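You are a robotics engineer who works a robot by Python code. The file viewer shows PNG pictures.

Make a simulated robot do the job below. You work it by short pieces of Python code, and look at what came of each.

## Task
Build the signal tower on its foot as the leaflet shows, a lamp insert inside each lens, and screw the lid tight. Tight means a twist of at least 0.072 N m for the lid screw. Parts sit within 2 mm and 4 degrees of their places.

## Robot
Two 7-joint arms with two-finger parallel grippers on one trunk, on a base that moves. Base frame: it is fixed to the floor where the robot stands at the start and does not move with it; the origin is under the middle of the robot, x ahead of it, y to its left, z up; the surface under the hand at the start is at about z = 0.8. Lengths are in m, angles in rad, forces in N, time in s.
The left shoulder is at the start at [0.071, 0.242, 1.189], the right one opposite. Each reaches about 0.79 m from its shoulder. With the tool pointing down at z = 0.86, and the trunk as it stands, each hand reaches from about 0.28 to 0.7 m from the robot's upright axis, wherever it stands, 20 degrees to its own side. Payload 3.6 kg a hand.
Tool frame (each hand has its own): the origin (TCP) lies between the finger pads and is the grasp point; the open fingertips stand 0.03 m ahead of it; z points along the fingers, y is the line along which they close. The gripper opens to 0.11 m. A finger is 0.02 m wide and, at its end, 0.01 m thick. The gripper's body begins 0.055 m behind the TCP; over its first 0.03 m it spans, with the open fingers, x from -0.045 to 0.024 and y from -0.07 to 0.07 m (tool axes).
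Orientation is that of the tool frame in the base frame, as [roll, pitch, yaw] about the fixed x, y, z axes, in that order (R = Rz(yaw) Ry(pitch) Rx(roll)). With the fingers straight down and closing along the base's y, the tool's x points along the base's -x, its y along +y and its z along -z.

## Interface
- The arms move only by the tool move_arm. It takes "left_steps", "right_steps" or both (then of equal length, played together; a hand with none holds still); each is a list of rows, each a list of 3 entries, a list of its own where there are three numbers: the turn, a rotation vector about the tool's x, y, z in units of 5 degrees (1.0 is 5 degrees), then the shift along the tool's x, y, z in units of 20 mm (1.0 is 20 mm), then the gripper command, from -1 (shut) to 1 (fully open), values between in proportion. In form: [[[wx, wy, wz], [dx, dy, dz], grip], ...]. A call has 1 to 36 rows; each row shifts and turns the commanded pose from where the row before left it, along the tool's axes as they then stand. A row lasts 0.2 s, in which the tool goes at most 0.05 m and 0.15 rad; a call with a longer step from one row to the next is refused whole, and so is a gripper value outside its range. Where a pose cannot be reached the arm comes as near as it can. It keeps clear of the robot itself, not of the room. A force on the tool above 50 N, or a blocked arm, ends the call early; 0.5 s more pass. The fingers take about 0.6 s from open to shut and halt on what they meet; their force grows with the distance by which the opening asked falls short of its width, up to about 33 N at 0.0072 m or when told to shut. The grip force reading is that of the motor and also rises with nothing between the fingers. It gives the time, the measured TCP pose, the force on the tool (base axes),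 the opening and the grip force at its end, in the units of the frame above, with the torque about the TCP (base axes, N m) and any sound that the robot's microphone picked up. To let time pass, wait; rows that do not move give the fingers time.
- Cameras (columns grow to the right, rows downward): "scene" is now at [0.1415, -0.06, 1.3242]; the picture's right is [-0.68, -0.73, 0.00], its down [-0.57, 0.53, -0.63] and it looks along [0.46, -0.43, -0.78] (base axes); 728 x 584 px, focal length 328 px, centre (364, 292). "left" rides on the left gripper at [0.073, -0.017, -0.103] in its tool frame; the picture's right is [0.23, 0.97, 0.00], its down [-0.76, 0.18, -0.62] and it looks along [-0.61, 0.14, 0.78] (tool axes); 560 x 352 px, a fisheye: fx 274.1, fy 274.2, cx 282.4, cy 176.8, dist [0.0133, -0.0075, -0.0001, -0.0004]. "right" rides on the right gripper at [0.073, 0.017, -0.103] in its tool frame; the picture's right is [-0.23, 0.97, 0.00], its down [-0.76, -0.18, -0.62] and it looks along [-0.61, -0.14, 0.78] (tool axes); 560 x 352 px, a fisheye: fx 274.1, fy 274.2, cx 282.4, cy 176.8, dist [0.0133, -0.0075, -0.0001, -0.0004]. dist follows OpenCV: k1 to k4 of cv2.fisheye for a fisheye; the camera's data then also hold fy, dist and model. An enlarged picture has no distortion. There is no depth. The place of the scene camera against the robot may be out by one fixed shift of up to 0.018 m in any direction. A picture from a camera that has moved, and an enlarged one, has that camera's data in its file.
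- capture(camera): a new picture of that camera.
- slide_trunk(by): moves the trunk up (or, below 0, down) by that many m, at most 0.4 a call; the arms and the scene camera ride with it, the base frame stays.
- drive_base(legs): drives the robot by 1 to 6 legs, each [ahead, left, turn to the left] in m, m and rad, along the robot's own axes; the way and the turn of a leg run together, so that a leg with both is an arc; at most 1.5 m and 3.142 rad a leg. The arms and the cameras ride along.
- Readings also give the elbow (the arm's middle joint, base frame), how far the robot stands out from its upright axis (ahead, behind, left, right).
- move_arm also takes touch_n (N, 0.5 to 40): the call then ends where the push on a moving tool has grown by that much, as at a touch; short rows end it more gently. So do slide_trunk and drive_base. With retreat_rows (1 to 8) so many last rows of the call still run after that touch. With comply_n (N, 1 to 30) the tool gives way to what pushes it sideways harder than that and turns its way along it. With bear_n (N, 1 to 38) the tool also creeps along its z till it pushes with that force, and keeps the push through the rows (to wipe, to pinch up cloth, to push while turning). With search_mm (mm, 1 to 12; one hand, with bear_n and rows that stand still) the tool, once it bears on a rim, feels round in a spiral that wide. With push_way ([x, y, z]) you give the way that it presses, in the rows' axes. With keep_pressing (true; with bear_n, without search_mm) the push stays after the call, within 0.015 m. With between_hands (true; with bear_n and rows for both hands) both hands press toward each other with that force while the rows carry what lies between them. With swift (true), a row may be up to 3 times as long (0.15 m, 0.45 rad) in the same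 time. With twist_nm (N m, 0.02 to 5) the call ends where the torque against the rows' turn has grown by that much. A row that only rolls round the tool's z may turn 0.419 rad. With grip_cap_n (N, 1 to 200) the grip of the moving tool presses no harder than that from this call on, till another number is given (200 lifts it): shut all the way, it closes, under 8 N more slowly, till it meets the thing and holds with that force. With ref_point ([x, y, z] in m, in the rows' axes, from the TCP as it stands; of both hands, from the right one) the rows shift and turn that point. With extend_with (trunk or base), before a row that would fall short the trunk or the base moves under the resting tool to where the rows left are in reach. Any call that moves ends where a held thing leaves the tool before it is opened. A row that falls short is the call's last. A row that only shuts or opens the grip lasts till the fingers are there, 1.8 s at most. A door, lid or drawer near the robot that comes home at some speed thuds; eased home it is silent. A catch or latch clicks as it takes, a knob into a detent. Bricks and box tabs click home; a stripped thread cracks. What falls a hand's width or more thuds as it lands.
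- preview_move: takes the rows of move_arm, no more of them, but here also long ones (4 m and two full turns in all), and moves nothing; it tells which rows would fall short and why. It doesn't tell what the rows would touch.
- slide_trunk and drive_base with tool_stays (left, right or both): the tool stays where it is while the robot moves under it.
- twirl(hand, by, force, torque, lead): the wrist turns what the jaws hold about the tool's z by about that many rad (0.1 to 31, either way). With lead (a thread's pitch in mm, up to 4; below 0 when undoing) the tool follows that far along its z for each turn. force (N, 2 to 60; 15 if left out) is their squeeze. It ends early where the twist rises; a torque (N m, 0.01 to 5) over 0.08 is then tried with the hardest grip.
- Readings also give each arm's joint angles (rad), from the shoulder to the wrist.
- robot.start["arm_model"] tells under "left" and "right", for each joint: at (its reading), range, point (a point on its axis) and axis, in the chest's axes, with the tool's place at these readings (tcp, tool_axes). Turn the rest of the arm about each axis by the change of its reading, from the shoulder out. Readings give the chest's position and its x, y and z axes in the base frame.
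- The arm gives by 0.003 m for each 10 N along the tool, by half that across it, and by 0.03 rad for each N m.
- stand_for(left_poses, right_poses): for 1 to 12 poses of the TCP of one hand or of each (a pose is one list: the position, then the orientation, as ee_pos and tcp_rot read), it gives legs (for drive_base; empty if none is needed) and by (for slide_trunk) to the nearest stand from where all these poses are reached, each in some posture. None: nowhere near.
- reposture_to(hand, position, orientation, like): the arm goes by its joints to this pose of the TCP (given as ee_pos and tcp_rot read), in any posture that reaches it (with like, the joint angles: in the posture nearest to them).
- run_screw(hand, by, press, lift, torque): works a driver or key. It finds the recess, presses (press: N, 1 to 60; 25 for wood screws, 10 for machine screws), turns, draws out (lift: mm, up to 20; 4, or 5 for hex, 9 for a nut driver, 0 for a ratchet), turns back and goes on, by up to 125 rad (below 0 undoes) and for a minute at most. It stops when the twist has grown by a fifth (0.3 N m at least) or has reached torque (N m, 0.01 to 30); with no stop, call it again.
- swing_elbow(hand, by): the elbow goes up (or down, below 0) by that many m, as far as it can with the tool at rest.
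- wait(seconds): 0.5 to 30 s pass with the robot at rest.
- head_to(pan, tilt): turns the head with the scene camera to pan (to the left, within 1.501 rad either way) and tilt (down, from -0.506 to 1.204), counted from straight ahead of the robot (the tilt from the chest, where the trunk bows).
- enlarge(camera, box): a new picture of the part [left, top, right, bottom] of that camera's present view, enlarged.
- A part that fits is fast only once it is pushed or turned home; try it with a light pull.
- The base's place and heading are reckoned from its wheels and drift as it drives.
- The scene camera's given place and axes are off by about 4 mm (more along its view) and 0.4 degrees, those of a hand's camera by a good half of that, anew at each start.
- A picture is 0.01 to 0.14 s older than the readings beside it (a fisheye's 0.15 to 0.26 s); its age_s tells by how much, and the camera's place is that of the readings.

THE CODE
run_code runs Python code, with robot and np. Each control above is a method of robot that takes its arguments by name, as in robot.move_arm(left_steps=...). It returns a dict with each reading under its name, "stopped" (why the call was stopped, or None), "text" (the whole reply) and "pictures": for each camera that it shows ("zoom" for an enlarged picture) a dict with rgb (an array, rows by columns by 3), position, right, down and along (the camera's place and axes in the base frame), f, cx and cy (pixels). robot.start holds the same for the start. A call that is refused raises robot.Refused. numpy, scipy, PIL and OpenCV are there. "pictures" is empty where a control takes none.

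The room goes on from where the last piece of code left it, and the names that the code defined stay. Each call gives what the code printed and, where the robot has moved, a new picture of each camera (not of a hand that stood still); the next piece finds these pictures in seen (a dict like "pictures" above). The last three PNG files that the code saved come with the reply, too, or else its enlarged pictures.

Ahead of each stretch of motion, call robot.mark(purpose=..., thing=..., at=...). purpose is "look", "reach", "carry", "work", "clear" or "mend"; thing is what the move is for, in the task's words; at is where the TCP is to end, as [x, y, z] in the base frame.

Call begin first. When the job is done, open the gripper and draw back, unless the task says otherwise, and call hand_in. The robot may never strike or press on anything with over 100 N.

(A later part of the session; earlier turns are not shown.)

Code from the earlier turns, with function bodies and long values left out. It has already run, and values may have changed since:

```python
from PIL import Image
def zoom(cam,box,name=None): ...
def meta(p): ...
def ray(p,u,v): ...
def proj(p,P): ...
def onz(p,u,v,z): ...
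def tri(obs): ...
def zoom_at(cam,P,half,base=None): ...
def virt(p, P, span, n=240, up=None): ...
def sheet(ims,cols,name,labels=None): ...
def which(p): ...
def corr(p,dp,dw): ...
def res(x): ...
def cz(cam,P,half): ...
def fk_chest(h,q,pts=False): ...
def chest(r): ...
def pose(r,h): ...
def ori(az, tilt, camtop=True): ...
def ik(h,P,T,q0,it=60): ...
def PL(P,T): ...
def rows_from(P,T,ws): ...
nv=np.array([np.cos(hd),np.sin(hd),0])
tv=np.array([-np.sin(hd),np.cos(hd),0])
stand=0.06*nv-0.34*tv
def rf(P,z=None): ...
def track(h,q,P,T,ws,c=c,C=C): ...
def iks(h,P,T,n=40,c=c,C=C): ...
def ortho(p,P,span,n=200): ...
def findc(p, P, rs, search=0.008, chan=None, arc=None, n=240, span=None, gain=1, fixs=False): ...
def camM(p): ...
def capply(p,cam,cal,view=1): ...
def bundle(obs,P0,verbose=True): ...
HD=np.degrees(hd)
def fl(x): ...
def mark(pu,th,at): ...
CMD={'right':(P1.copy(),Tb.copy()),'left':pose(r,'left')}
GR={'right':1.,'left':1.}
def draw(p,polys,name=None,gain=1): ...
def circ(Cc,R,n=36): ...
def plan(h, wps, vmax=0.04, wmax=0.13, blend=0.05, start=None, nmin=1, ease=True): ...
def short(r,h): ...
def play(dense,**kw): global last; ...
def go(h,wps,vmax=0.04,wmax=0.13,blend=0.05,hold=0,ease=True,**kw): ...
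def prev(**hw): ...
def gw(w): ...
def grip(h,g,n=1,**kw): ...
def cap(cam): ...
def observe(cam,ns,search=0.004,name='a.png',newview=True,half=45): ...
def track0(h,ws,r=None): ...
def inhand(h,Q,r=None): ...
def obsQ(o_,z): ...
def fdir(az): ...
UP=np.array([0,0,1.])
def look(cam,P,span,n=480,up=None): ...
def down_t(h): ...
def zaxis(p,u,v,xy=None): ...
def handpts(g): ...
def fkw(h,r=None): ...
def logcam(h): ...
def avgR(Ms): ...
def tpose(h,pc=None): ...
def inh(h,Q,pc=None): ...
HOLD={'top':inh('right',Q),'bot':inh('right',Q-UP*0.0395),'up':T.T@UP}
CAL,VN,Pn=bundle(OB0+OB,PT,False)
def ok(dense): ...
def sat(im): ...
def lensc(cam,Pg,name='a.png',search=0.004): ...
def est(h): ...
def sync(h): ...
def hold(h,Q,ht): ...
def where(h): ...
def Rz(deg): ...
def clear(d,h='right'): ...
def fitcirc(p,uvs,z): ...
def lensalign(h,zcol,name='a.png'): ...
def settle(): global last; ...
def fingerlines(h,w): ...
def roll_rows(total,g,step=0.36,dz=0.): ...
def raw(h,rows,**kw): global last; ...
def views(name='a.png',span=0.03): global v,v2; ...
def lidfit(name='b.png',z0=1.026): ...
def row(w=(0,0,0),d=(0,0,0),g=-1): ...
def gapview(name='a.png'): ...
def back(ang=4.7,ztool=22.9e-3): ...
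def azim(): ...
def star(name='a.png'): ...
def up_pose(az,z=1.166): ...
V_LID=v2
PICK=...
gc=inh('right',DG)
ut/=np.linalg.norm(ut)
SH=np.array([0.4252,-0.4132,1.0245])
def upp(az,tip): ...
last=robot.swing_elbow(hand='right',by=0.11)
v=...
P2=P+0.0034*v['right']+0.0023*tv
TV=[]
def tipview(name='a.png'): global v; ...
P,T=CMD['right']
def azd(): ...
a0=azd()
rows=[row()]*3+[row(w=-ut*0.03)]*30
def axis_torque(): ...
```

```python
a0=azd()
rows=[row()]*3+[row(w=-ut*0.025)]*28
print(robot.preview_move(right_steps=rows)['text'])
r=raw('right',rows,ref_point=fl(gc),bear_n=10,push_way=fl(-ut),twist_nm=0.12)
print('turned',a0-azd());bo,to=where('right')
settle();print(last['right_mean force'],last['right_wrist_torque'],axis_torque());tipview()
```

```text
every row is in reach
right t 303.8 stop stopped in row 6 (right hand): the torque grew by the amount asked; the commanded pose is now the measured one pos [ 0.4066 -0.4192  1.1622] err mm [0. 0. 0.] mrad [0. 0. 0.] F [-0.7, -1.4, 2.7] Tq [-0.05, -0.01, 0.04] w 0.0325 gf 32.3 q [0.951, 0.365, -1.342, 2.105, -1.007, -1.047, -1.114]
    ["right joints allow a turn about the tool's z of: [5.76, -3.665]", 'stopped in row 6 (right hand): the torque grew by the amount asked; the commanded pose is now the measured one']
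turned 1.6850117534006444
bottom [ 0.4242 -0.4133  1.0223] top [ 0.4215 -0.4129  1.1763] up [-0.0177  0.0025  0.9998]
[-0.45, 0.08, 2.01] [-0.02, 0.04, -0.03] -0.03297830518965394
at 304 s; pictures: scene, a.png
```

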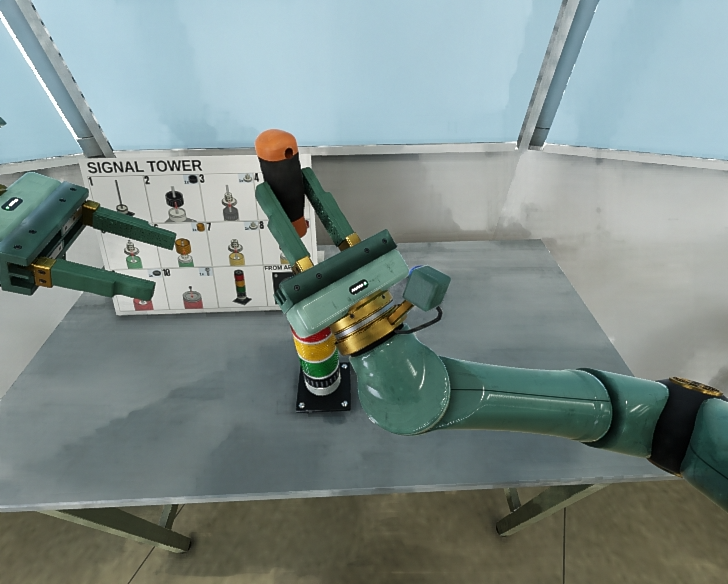

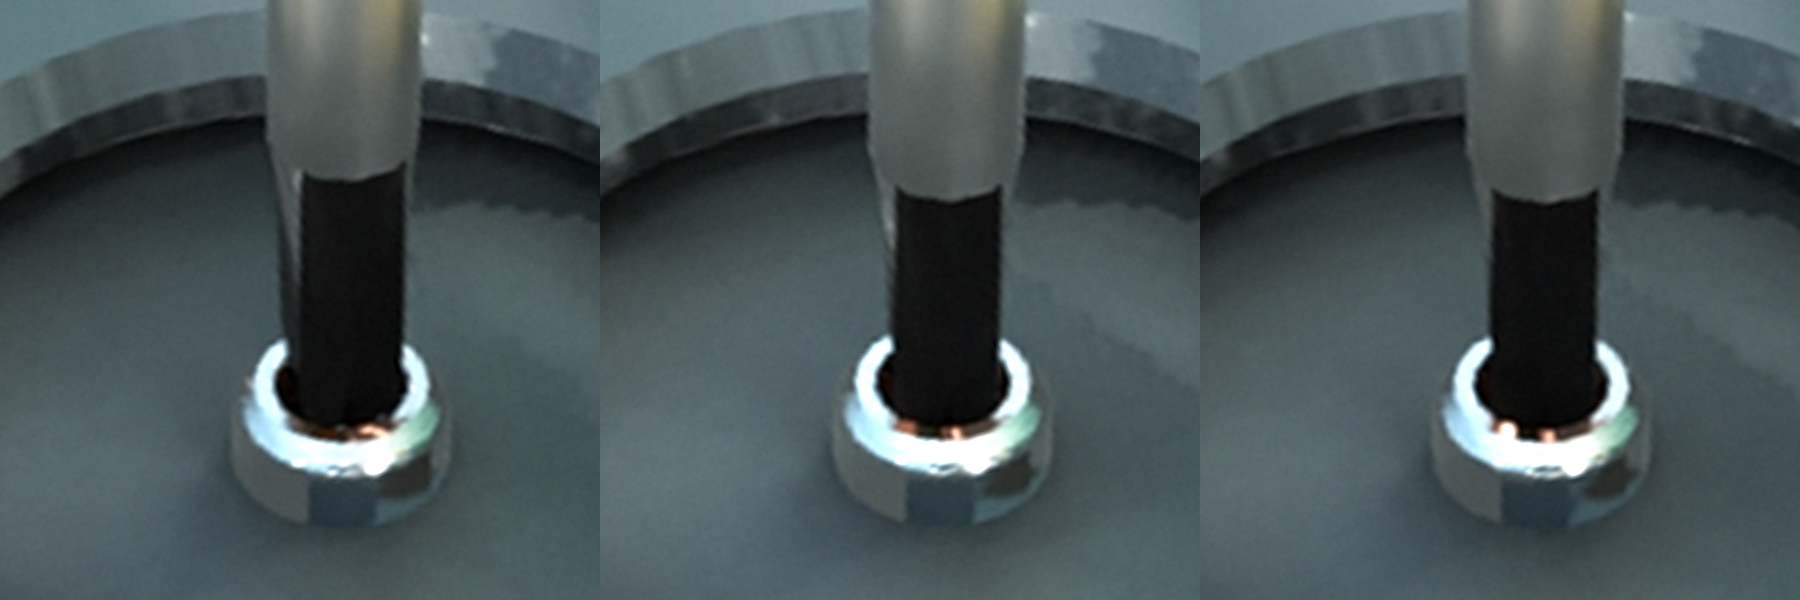

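```python
a0=azd()
rows=[row()]*3+[row(w=-ut*0.025)]*12
r=raw('right',rows,ref_point=fl(gc),bear_n=10,push_way=fl(-ut),twist_nm=0.16)
print('turned',a0-azd());bo,to=where('right')
settle();print(last['right_mean force'],last['right_wrist_torque'],axis_torque());tipview()
```

```text
right t 306.0 stop stopped in row 7 (right hand): the torque grew by the amount asked; the commanded pose is now the measured one pos [ 0.406  -0.4189  1.1624] err mm [0. 0. 0.] mrad [0. 0. 0.] F [-0.4, -0.6, 2.6] Tq [0.01, -0.03, -0.01] w 0.0325 gf 32.8 q [0.935, 0.347, -1.337, 2.1, -1.012, -1.072, -1.134]
    ["right joints allow a turn about the tool's z of: [4.538, -3.491]", 'stopped in row 7 (right hand): the torque grew by the amount asked; the commanded pose is now the measured one']
turned 2.2048613817412033
bottom [ 0.425  -0.4127  1.0229] top [ 0.4213 -0.4129  1.1768] up [-0.0242 -0.001   0.9997]
[-0.54, 0.09, 2.43] [-0.01, 0.06, 0.02] 0.016387254776707882
at 307 s; pictures: scene, a.png
```

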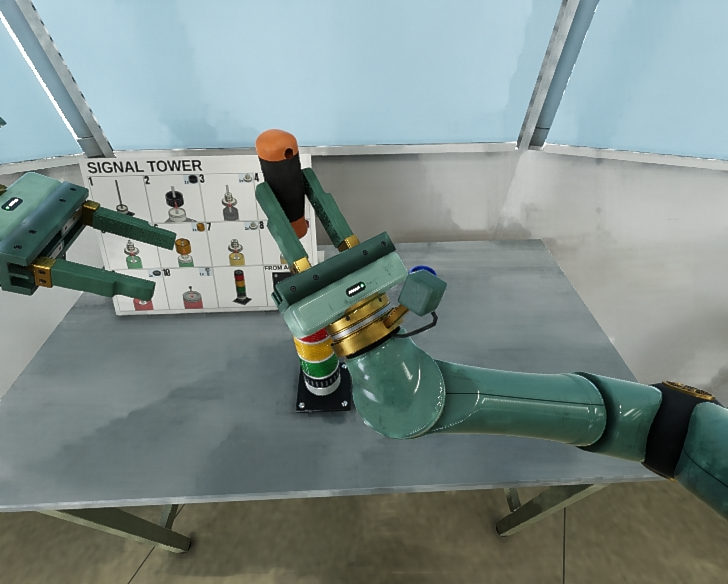

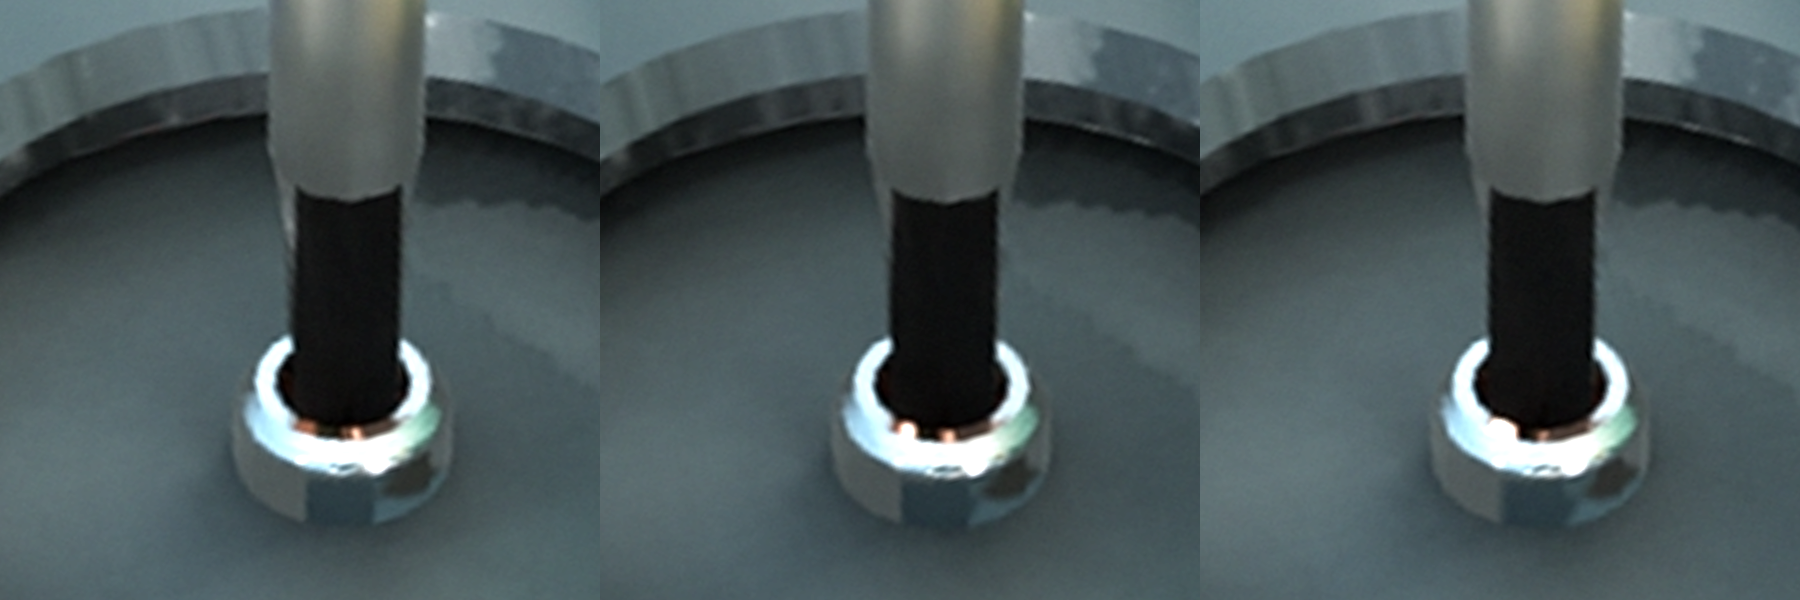

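```python
a0=azd();t0=last['time_s']
rows=[row()]*2+[row(w=-ut*0.007)]*34
r=raw('right',rows,ref_point=fl(gc),bear_n=9,push_way=fl(-ut),twist_nm=0.14)
print('turned',a0-azd(),'in',last['time_s']-t0);bo,to=where('right')
settle();print(last['right_mean force'],last['right_wrist_torque'],axis_torque());tipview()
```

```text
right t 308.6 stop stopped in row 8 (right hand): the torque grew by the amount asked; the commanded pose is now the measured one pos [ 0.4051 -0.4173  1.162 ] err mm [0. 0. 0.] mrad [0. 0. 0.] F [-0.2, 0.1, -1.2] Tq [0.0, 0.0, 0.02] w 0.0325 gf 32.6 q [0.925, 0.332, -1.333, 2.094, -1.014, -1.091, -1.157]
    ["right joints allow a turn about the tool's z of: [4.538, -3.491]", 'stopped in row 8 (right hand): the torque grew by the amount asked; the commanded pose is now the measured one']
turned 1.6307366763493292 in 2.0
bottom [ 0.4256 -0.4121  1.0229] top [ 0.4209 -0.4121  1.1768] up [-0.0305 -0.      0.9995]
[-0.51, -0.3, -1.39] [-0.04, 0.08, 0.05] 0.05304519258631025
at 309 s; pictures: scene, a.png
```

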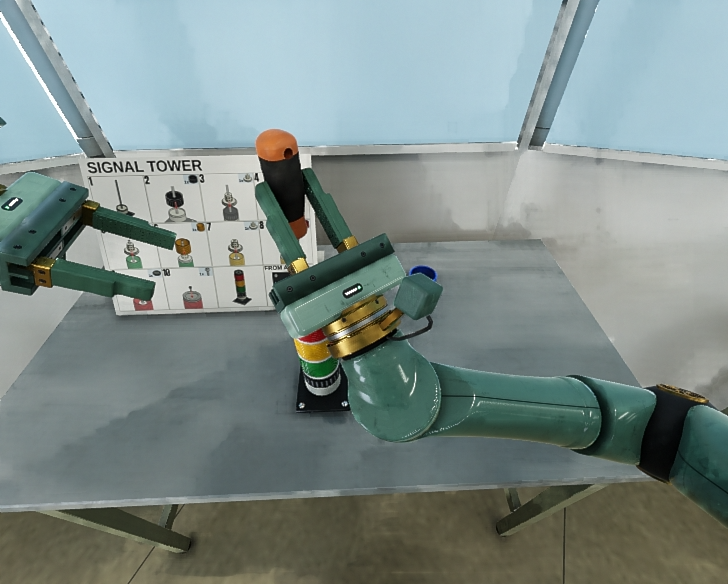

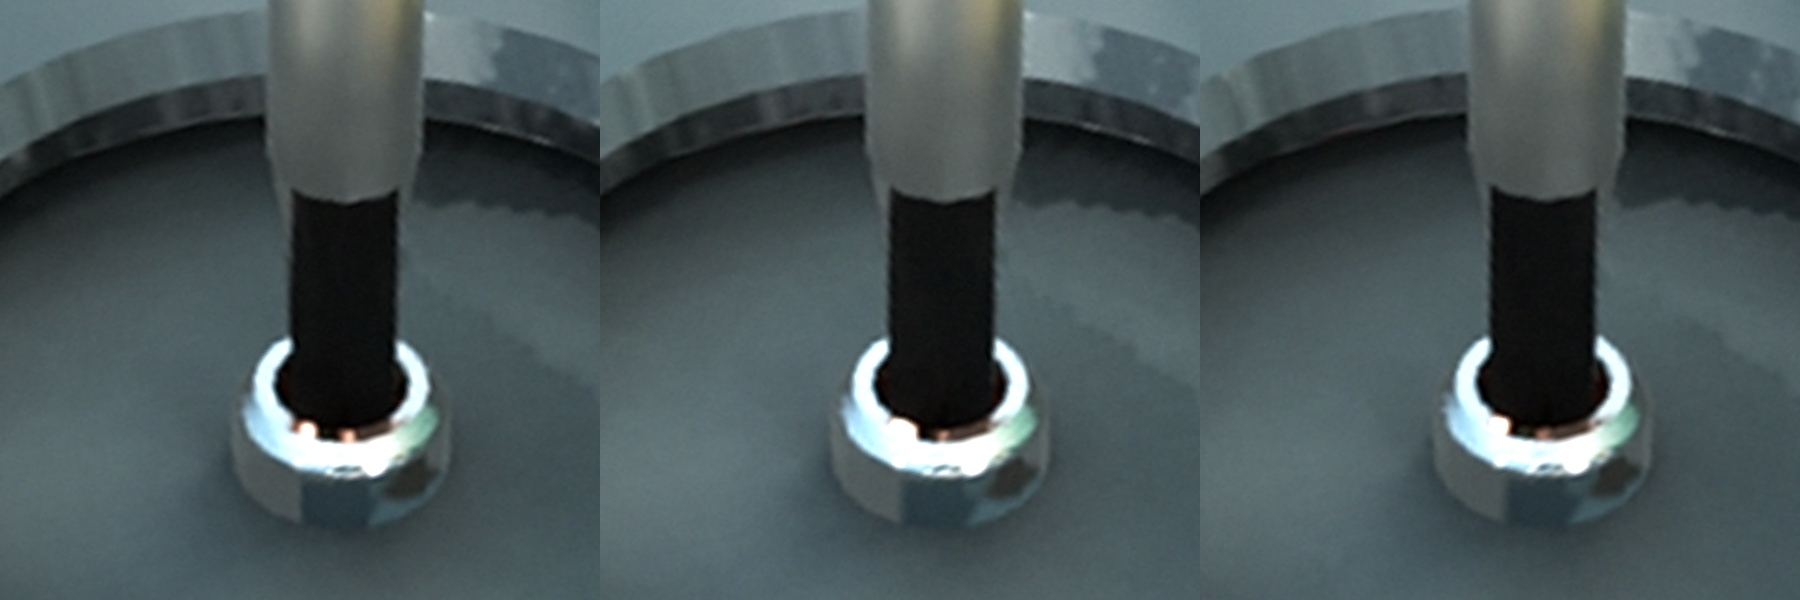

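```python
sync('right');sync('left');GR['right']=-1;P,T=CMD['right'];Pk,Tk=PICK
wps=[(P+UP*0.03,T,-1,0.012),(*upp(30,SH+UP*0.035-0.09*tv+0.04*nv),0.04),(stand+0.58*nv-0.18*tv+UP*1.1,ori(HD+15,85),-1,0.1),(Pk+UP*0.08-0.03*nv,Tk,-1,0.04),(Pk+UP*0.009,Tk,-1)]
d=plan('right',wps,vmax=0.035,wmax=0.12)
Pl,Tl_=CMD['left'];dl=plan('left',[(Pl+0.1*tv+UP*0.02,Tl_,GR['left'])],vmax=0.015)
print(len(d),[np.round(rf(p+t@HOLD['bot'])*1000) for p,t,g in d[:4]+d[4::2]])
if clear(d)>0.006 and ok({'right':d}) and ok({'left':dl}):
    mark('carry','screwdriver',Pk)
    r=play({'right':d,'left':dl})
    if not r['stopped'] and np.linalg.norm(pose(r,'right')[0]-CMD['right'][0])<0.008:
        P,T=CMD['right']
        r=play({'right':[(P-UP*z,T,-1) for z in np.arange(0.002,0.0165,0.002)]},touch_n=2.5)
        print(est('right')[0],Pk)
        ps=capply(zoom('scene',[445,235,545,325]),'scene',CAL);Image.fromarray(ps['rgb']).save('b.png')
```

```text
22 [array([ 459.,   54., 1034.]), array([ 461.,   49., 1052.]), array([ 475.,   18., 1055.]), array([ 489.,  -13., 1057.]), array([ 499.,  -42., 1051.]), array([ 499.,  -97., 1025.]), array([ 500., -148., 1002.]), array([ 502., -192.,  981.]), array([ 511., -231.,  957.]), array([ 526., -264.,  931.]), array([ 546., -295.,  909.]), array([ 571., -318.,  882.]), array([ 594., -321.,  830.])]
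clear mm {'table': 10, 'tower': 67, 'blue': 70, 'holder': 201, 'leaf4': 228, 'leaf3': 239}
right t 314.0 stop None pos [ 0.5999 -0.841   0.8436] err mm [ 2.5 -0.7 -1. ] mrad [ 0. -5. -1.] F [-0.8, 0.2, -1.1] Tq [0.01, 0.01, 0.01] w 0.0325 gf 33.0 q [1.3, 0.469, -1.414, 0.717, 1.302, -0.686, -2.62]
    ["left joints allow a turn about the tool's z of: [1.222, -4.712]", "right joints allow a turn about the tool's z of: [5.934, -0.349]"]
left t 314.0 stop None pos [ 0.4845 -0.1537  1.1297] err mm [ 1.7  0.1 -1.1] mrad [ 1. -0. -2.] F [0.2, -0.5, -0.1] Tq [0.03, 0.01, -0.04] w 0.0689 gf 0.1 q [1.817, 1.414, -1.585, 1.716, -0.997, 1.524, -1.737]
    ["left joints allow a turn about the tool's z of: [1.222, -4.712]", "right joints allow a turn about the tool's z of: [5.934, -0.349]"]
right t 315.9 stop stopped in row 7 (right hand): the force on the tool changed by as much as was asked; the commanded pose now lies on the row's line, as far along as the tool got pos [ 0.5988 -0.8403  0.8352] err mm [1.4 0.  6.6] mrad [-1. -5. -2.] F [-0.2, 0.0, -0.6] Tq [0.01, -0.02, -0.04] w 0.0325 gf 32.7 q [1.286, 0.445, -1.405, 0.667, 1.312, -0.661, -2.662]
    ["right joints allow a turn about the tool's z of: [5.934, -0.349]", "stopped in row 7 (right hand): the force on the tool changed by as much as was asked; the commanded pose now lies on the row's line, as far along as the tool got"]
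[ 0.5994 -0.8405  0.8352] [ 0.5974 -0.8403  0.8356]
at 316 s; pictures: scene, right, left, b.png
```

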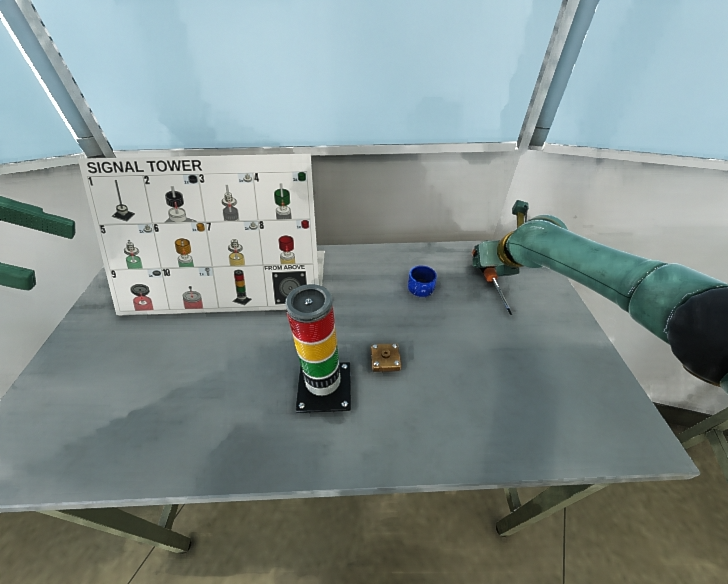

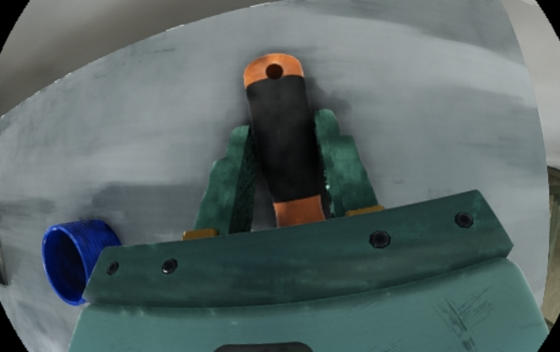

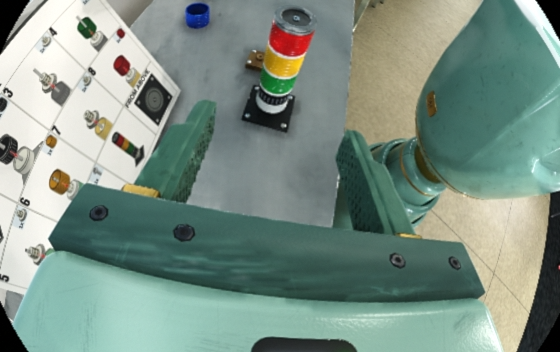

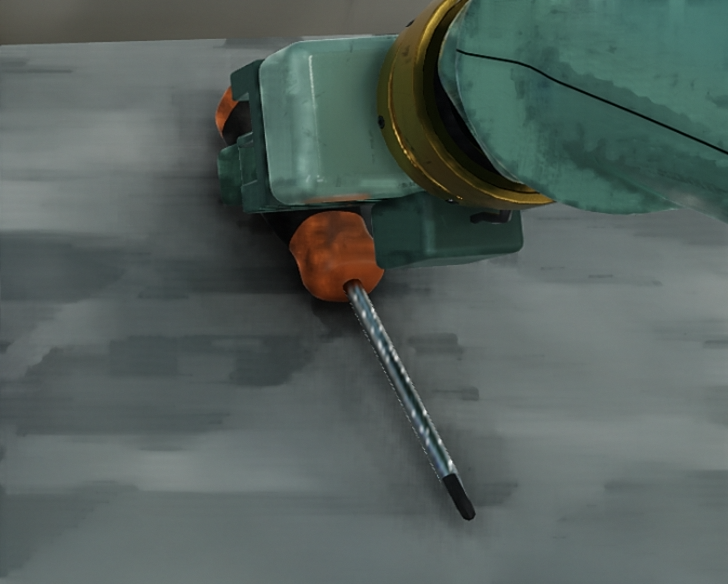

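```python
sync('right');P,T=CMD['right'];E=P+UP*0.17-0.13*nv
mark('clear','screwdriver',E)
r=play({'right':[(P,T,gw(0.04)),(P,T,gw(0.055))]})
d=plan('right',[(P+UP*0.05-0.02*nv,T,gw(0.075),0.03),(E,T,1.0)],vmax=0.035)
if ok({'right':d}): r=play({'right':d})
last=robot.wait(seconds=1.0)
ax_=np.array([0.4250,-0.4133,0.93])
v1=look('scene',ax_,0.24,800);v2=look('left',ax_,0.27,800)
sheet([draw(v1,[],gain=1.15),draw(v2,[],gain=1.15)],2,'a.png')
v3=look('scene',np.array([0.4255,-0.4133,1.022]),0.07,700)
sheet([draw(V_LID,[],gain=1.3),draw(v3,[],gain=1.3)],2,'b.png')
ps=capply(zoom('scene',[395,225,545,345]),'scene',CAL);Image.fromarray(ps['rgb']).save('c.png')
```

```text
right t 316.8 stop None pos [ 0.5984 -0.8407  0.8353] err mm [-1.  -0.2  0.1] mrad [-0.  0. -0.] F [0.3, 0.8, 0.4] Tq [-0.01, -0.01, 0.0] w 0.0543 gf 0.1 q [1.286, 0.447, -1.405, 0.67, 1.312, -0.663, -2.662]
    ['left_mean force: [-0.17, 0.03, -0.05]', 'right_mean force: [0.04, -0.04, -0.12]', "right joints allow a turn about the tool's z of: [5.934, -0.349]"]
right t 319.1 stop None pos [ 0.474  -0.8067  1.0052] err mm [-0.  -0.4  0. ] mrad [-1.  3.  0.] F [-0.1, -0.4, 0.6] Tq [-0.02, 0.0, -0.01] w 0.1079 gf 0.0 q [1.464, 1.023, -1.375, 1.794, 1.293, -1.257, -1.957]
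    ["right joints allow a turn about the tool's z of: [5.061, -1.047]"]
at 320 s; pictures: scene, right, a.png, b.png, c.png
```

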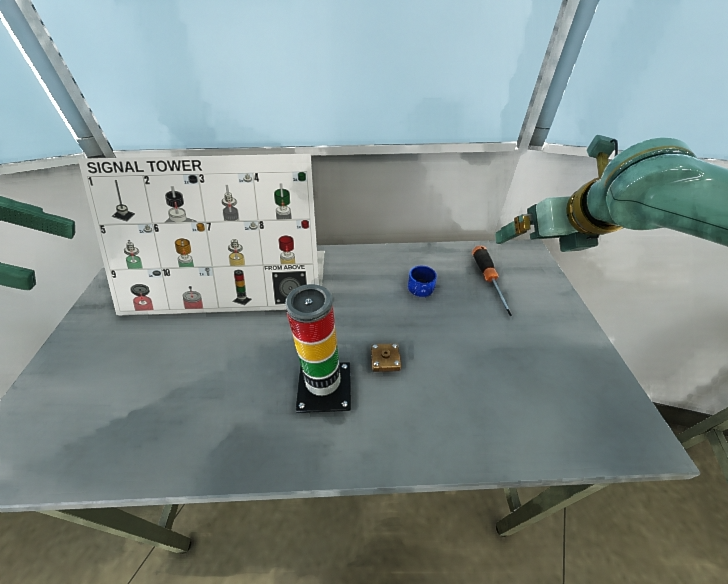

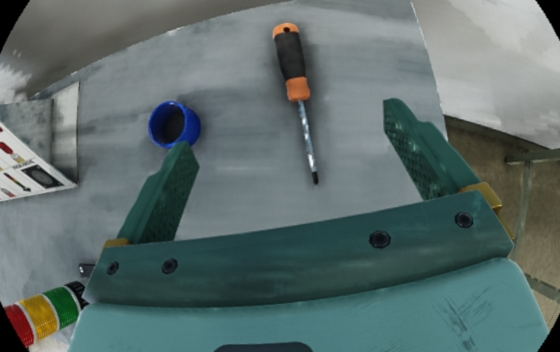

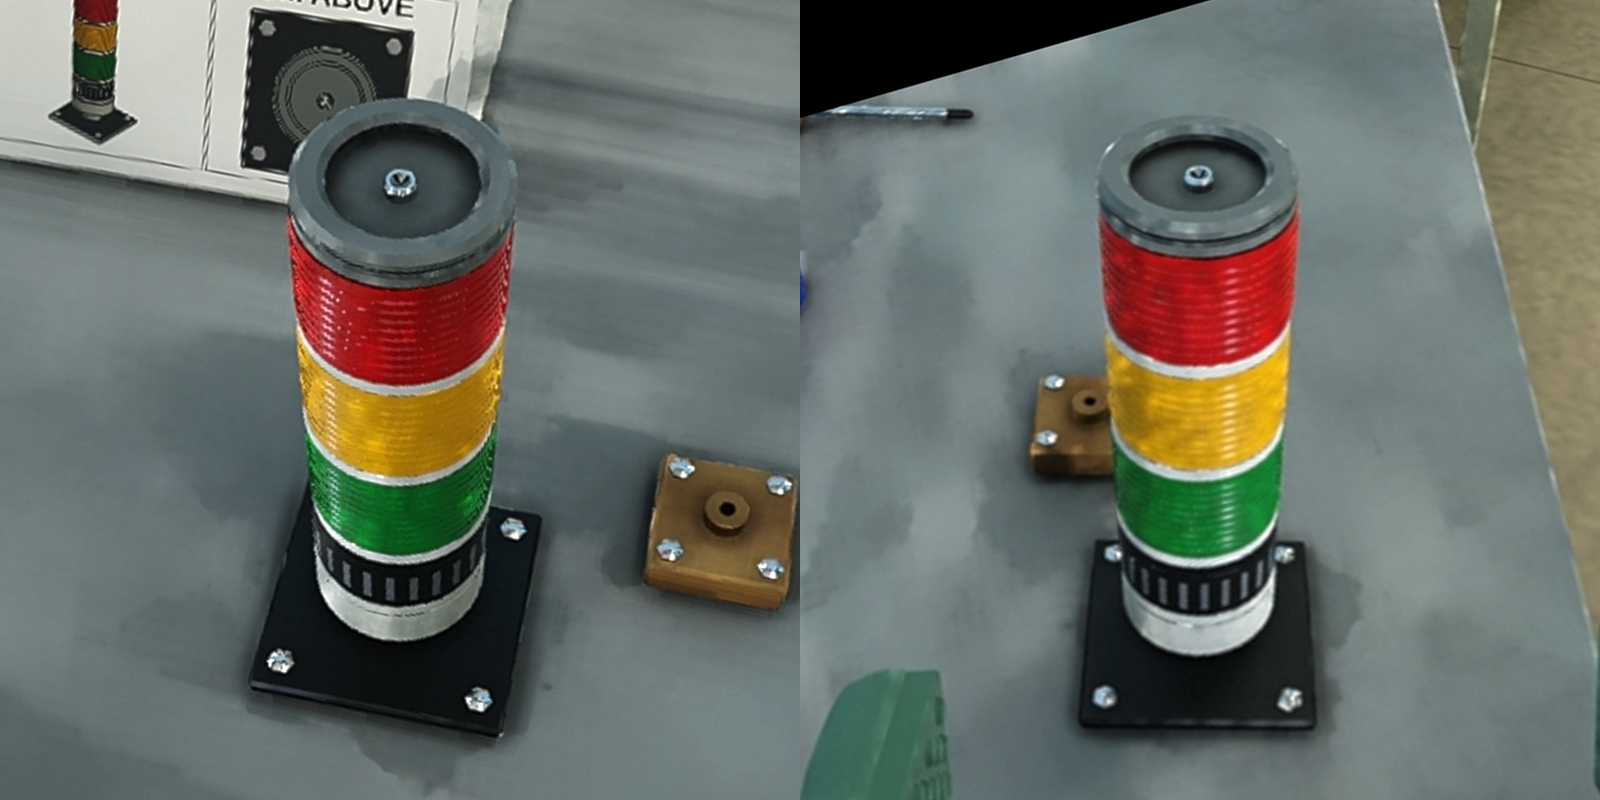

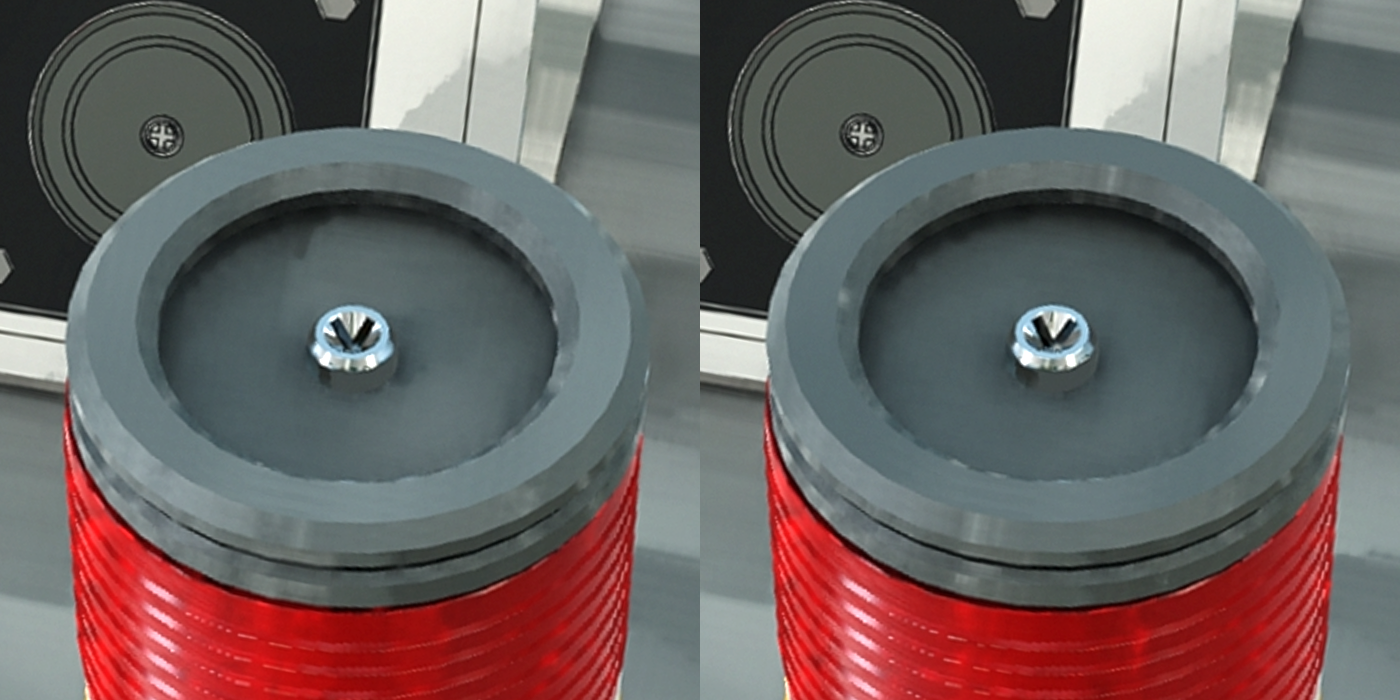

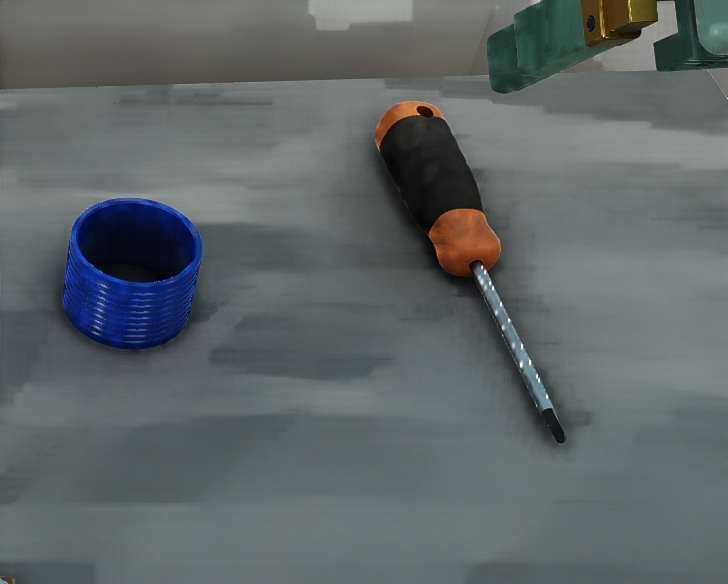

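```python
r = robot.capture(camera="scene")
from PIL import Image
im = r["pictures"]["scene"]["rgb"]
Image.fromarray(np.asarray(im).astype('uint8')).resize((1456,1168), Image.LANCZOS).save("final_scene.png")
print(r["text"][:1500])
```

```text
taken
at 320 s; pictures: final_scene.png
```

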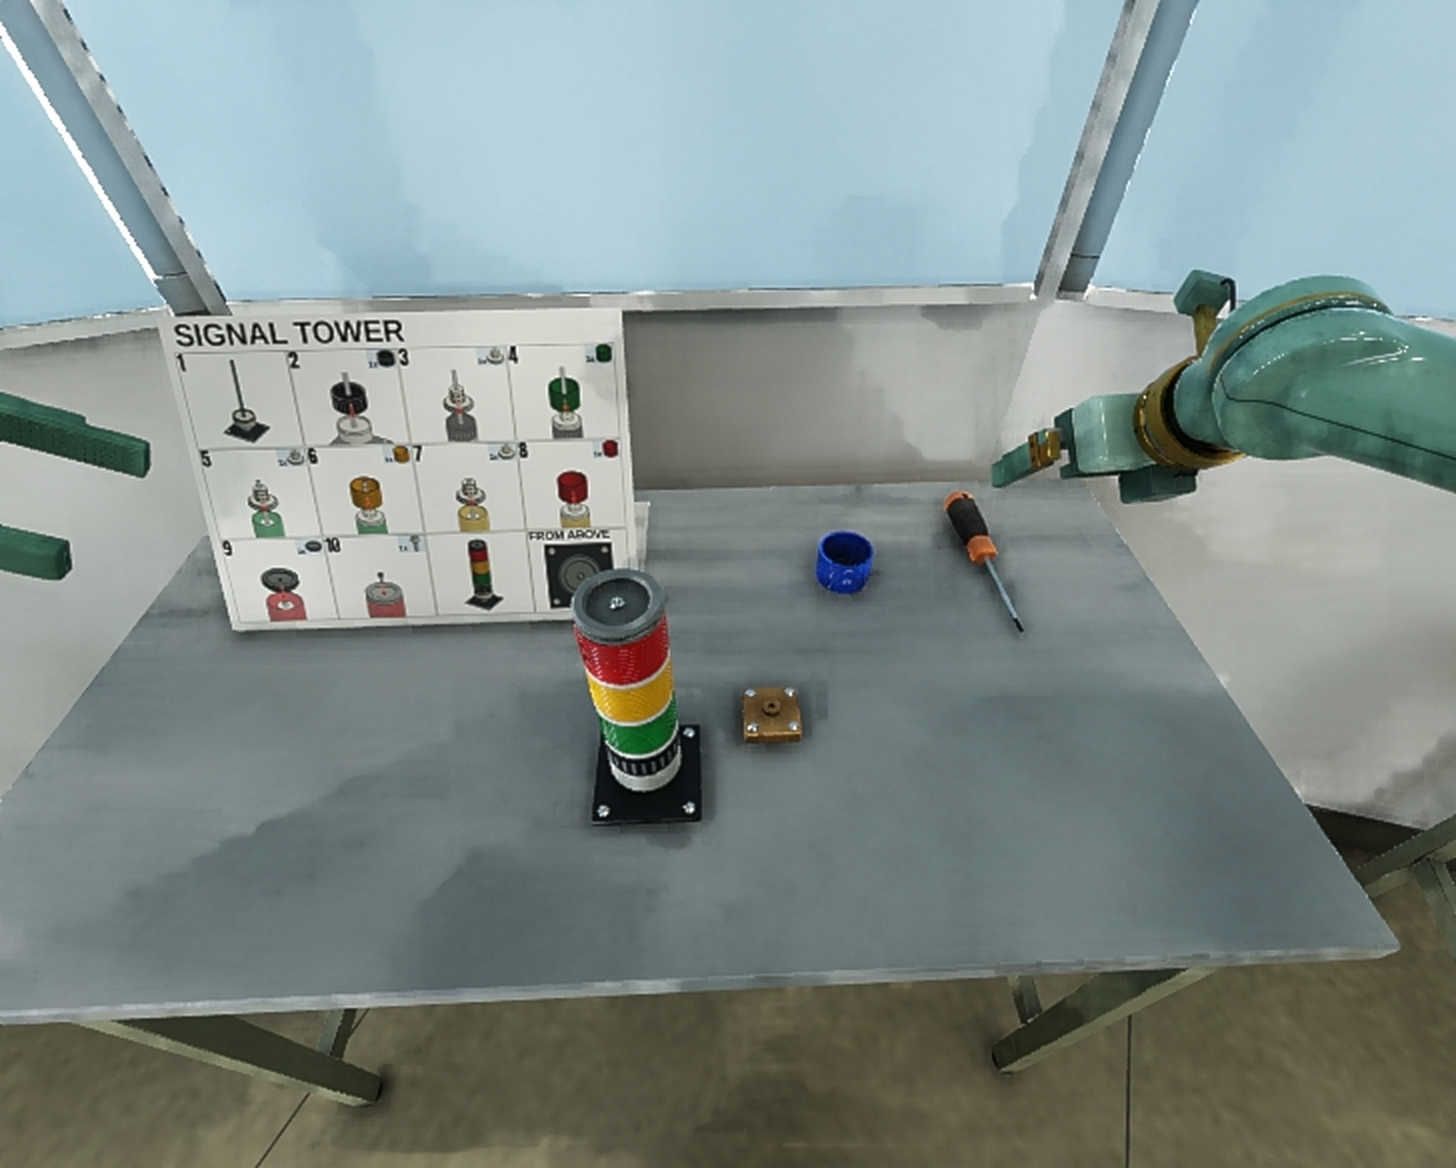

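Request:
hand_in()

```text
Handed in.
```

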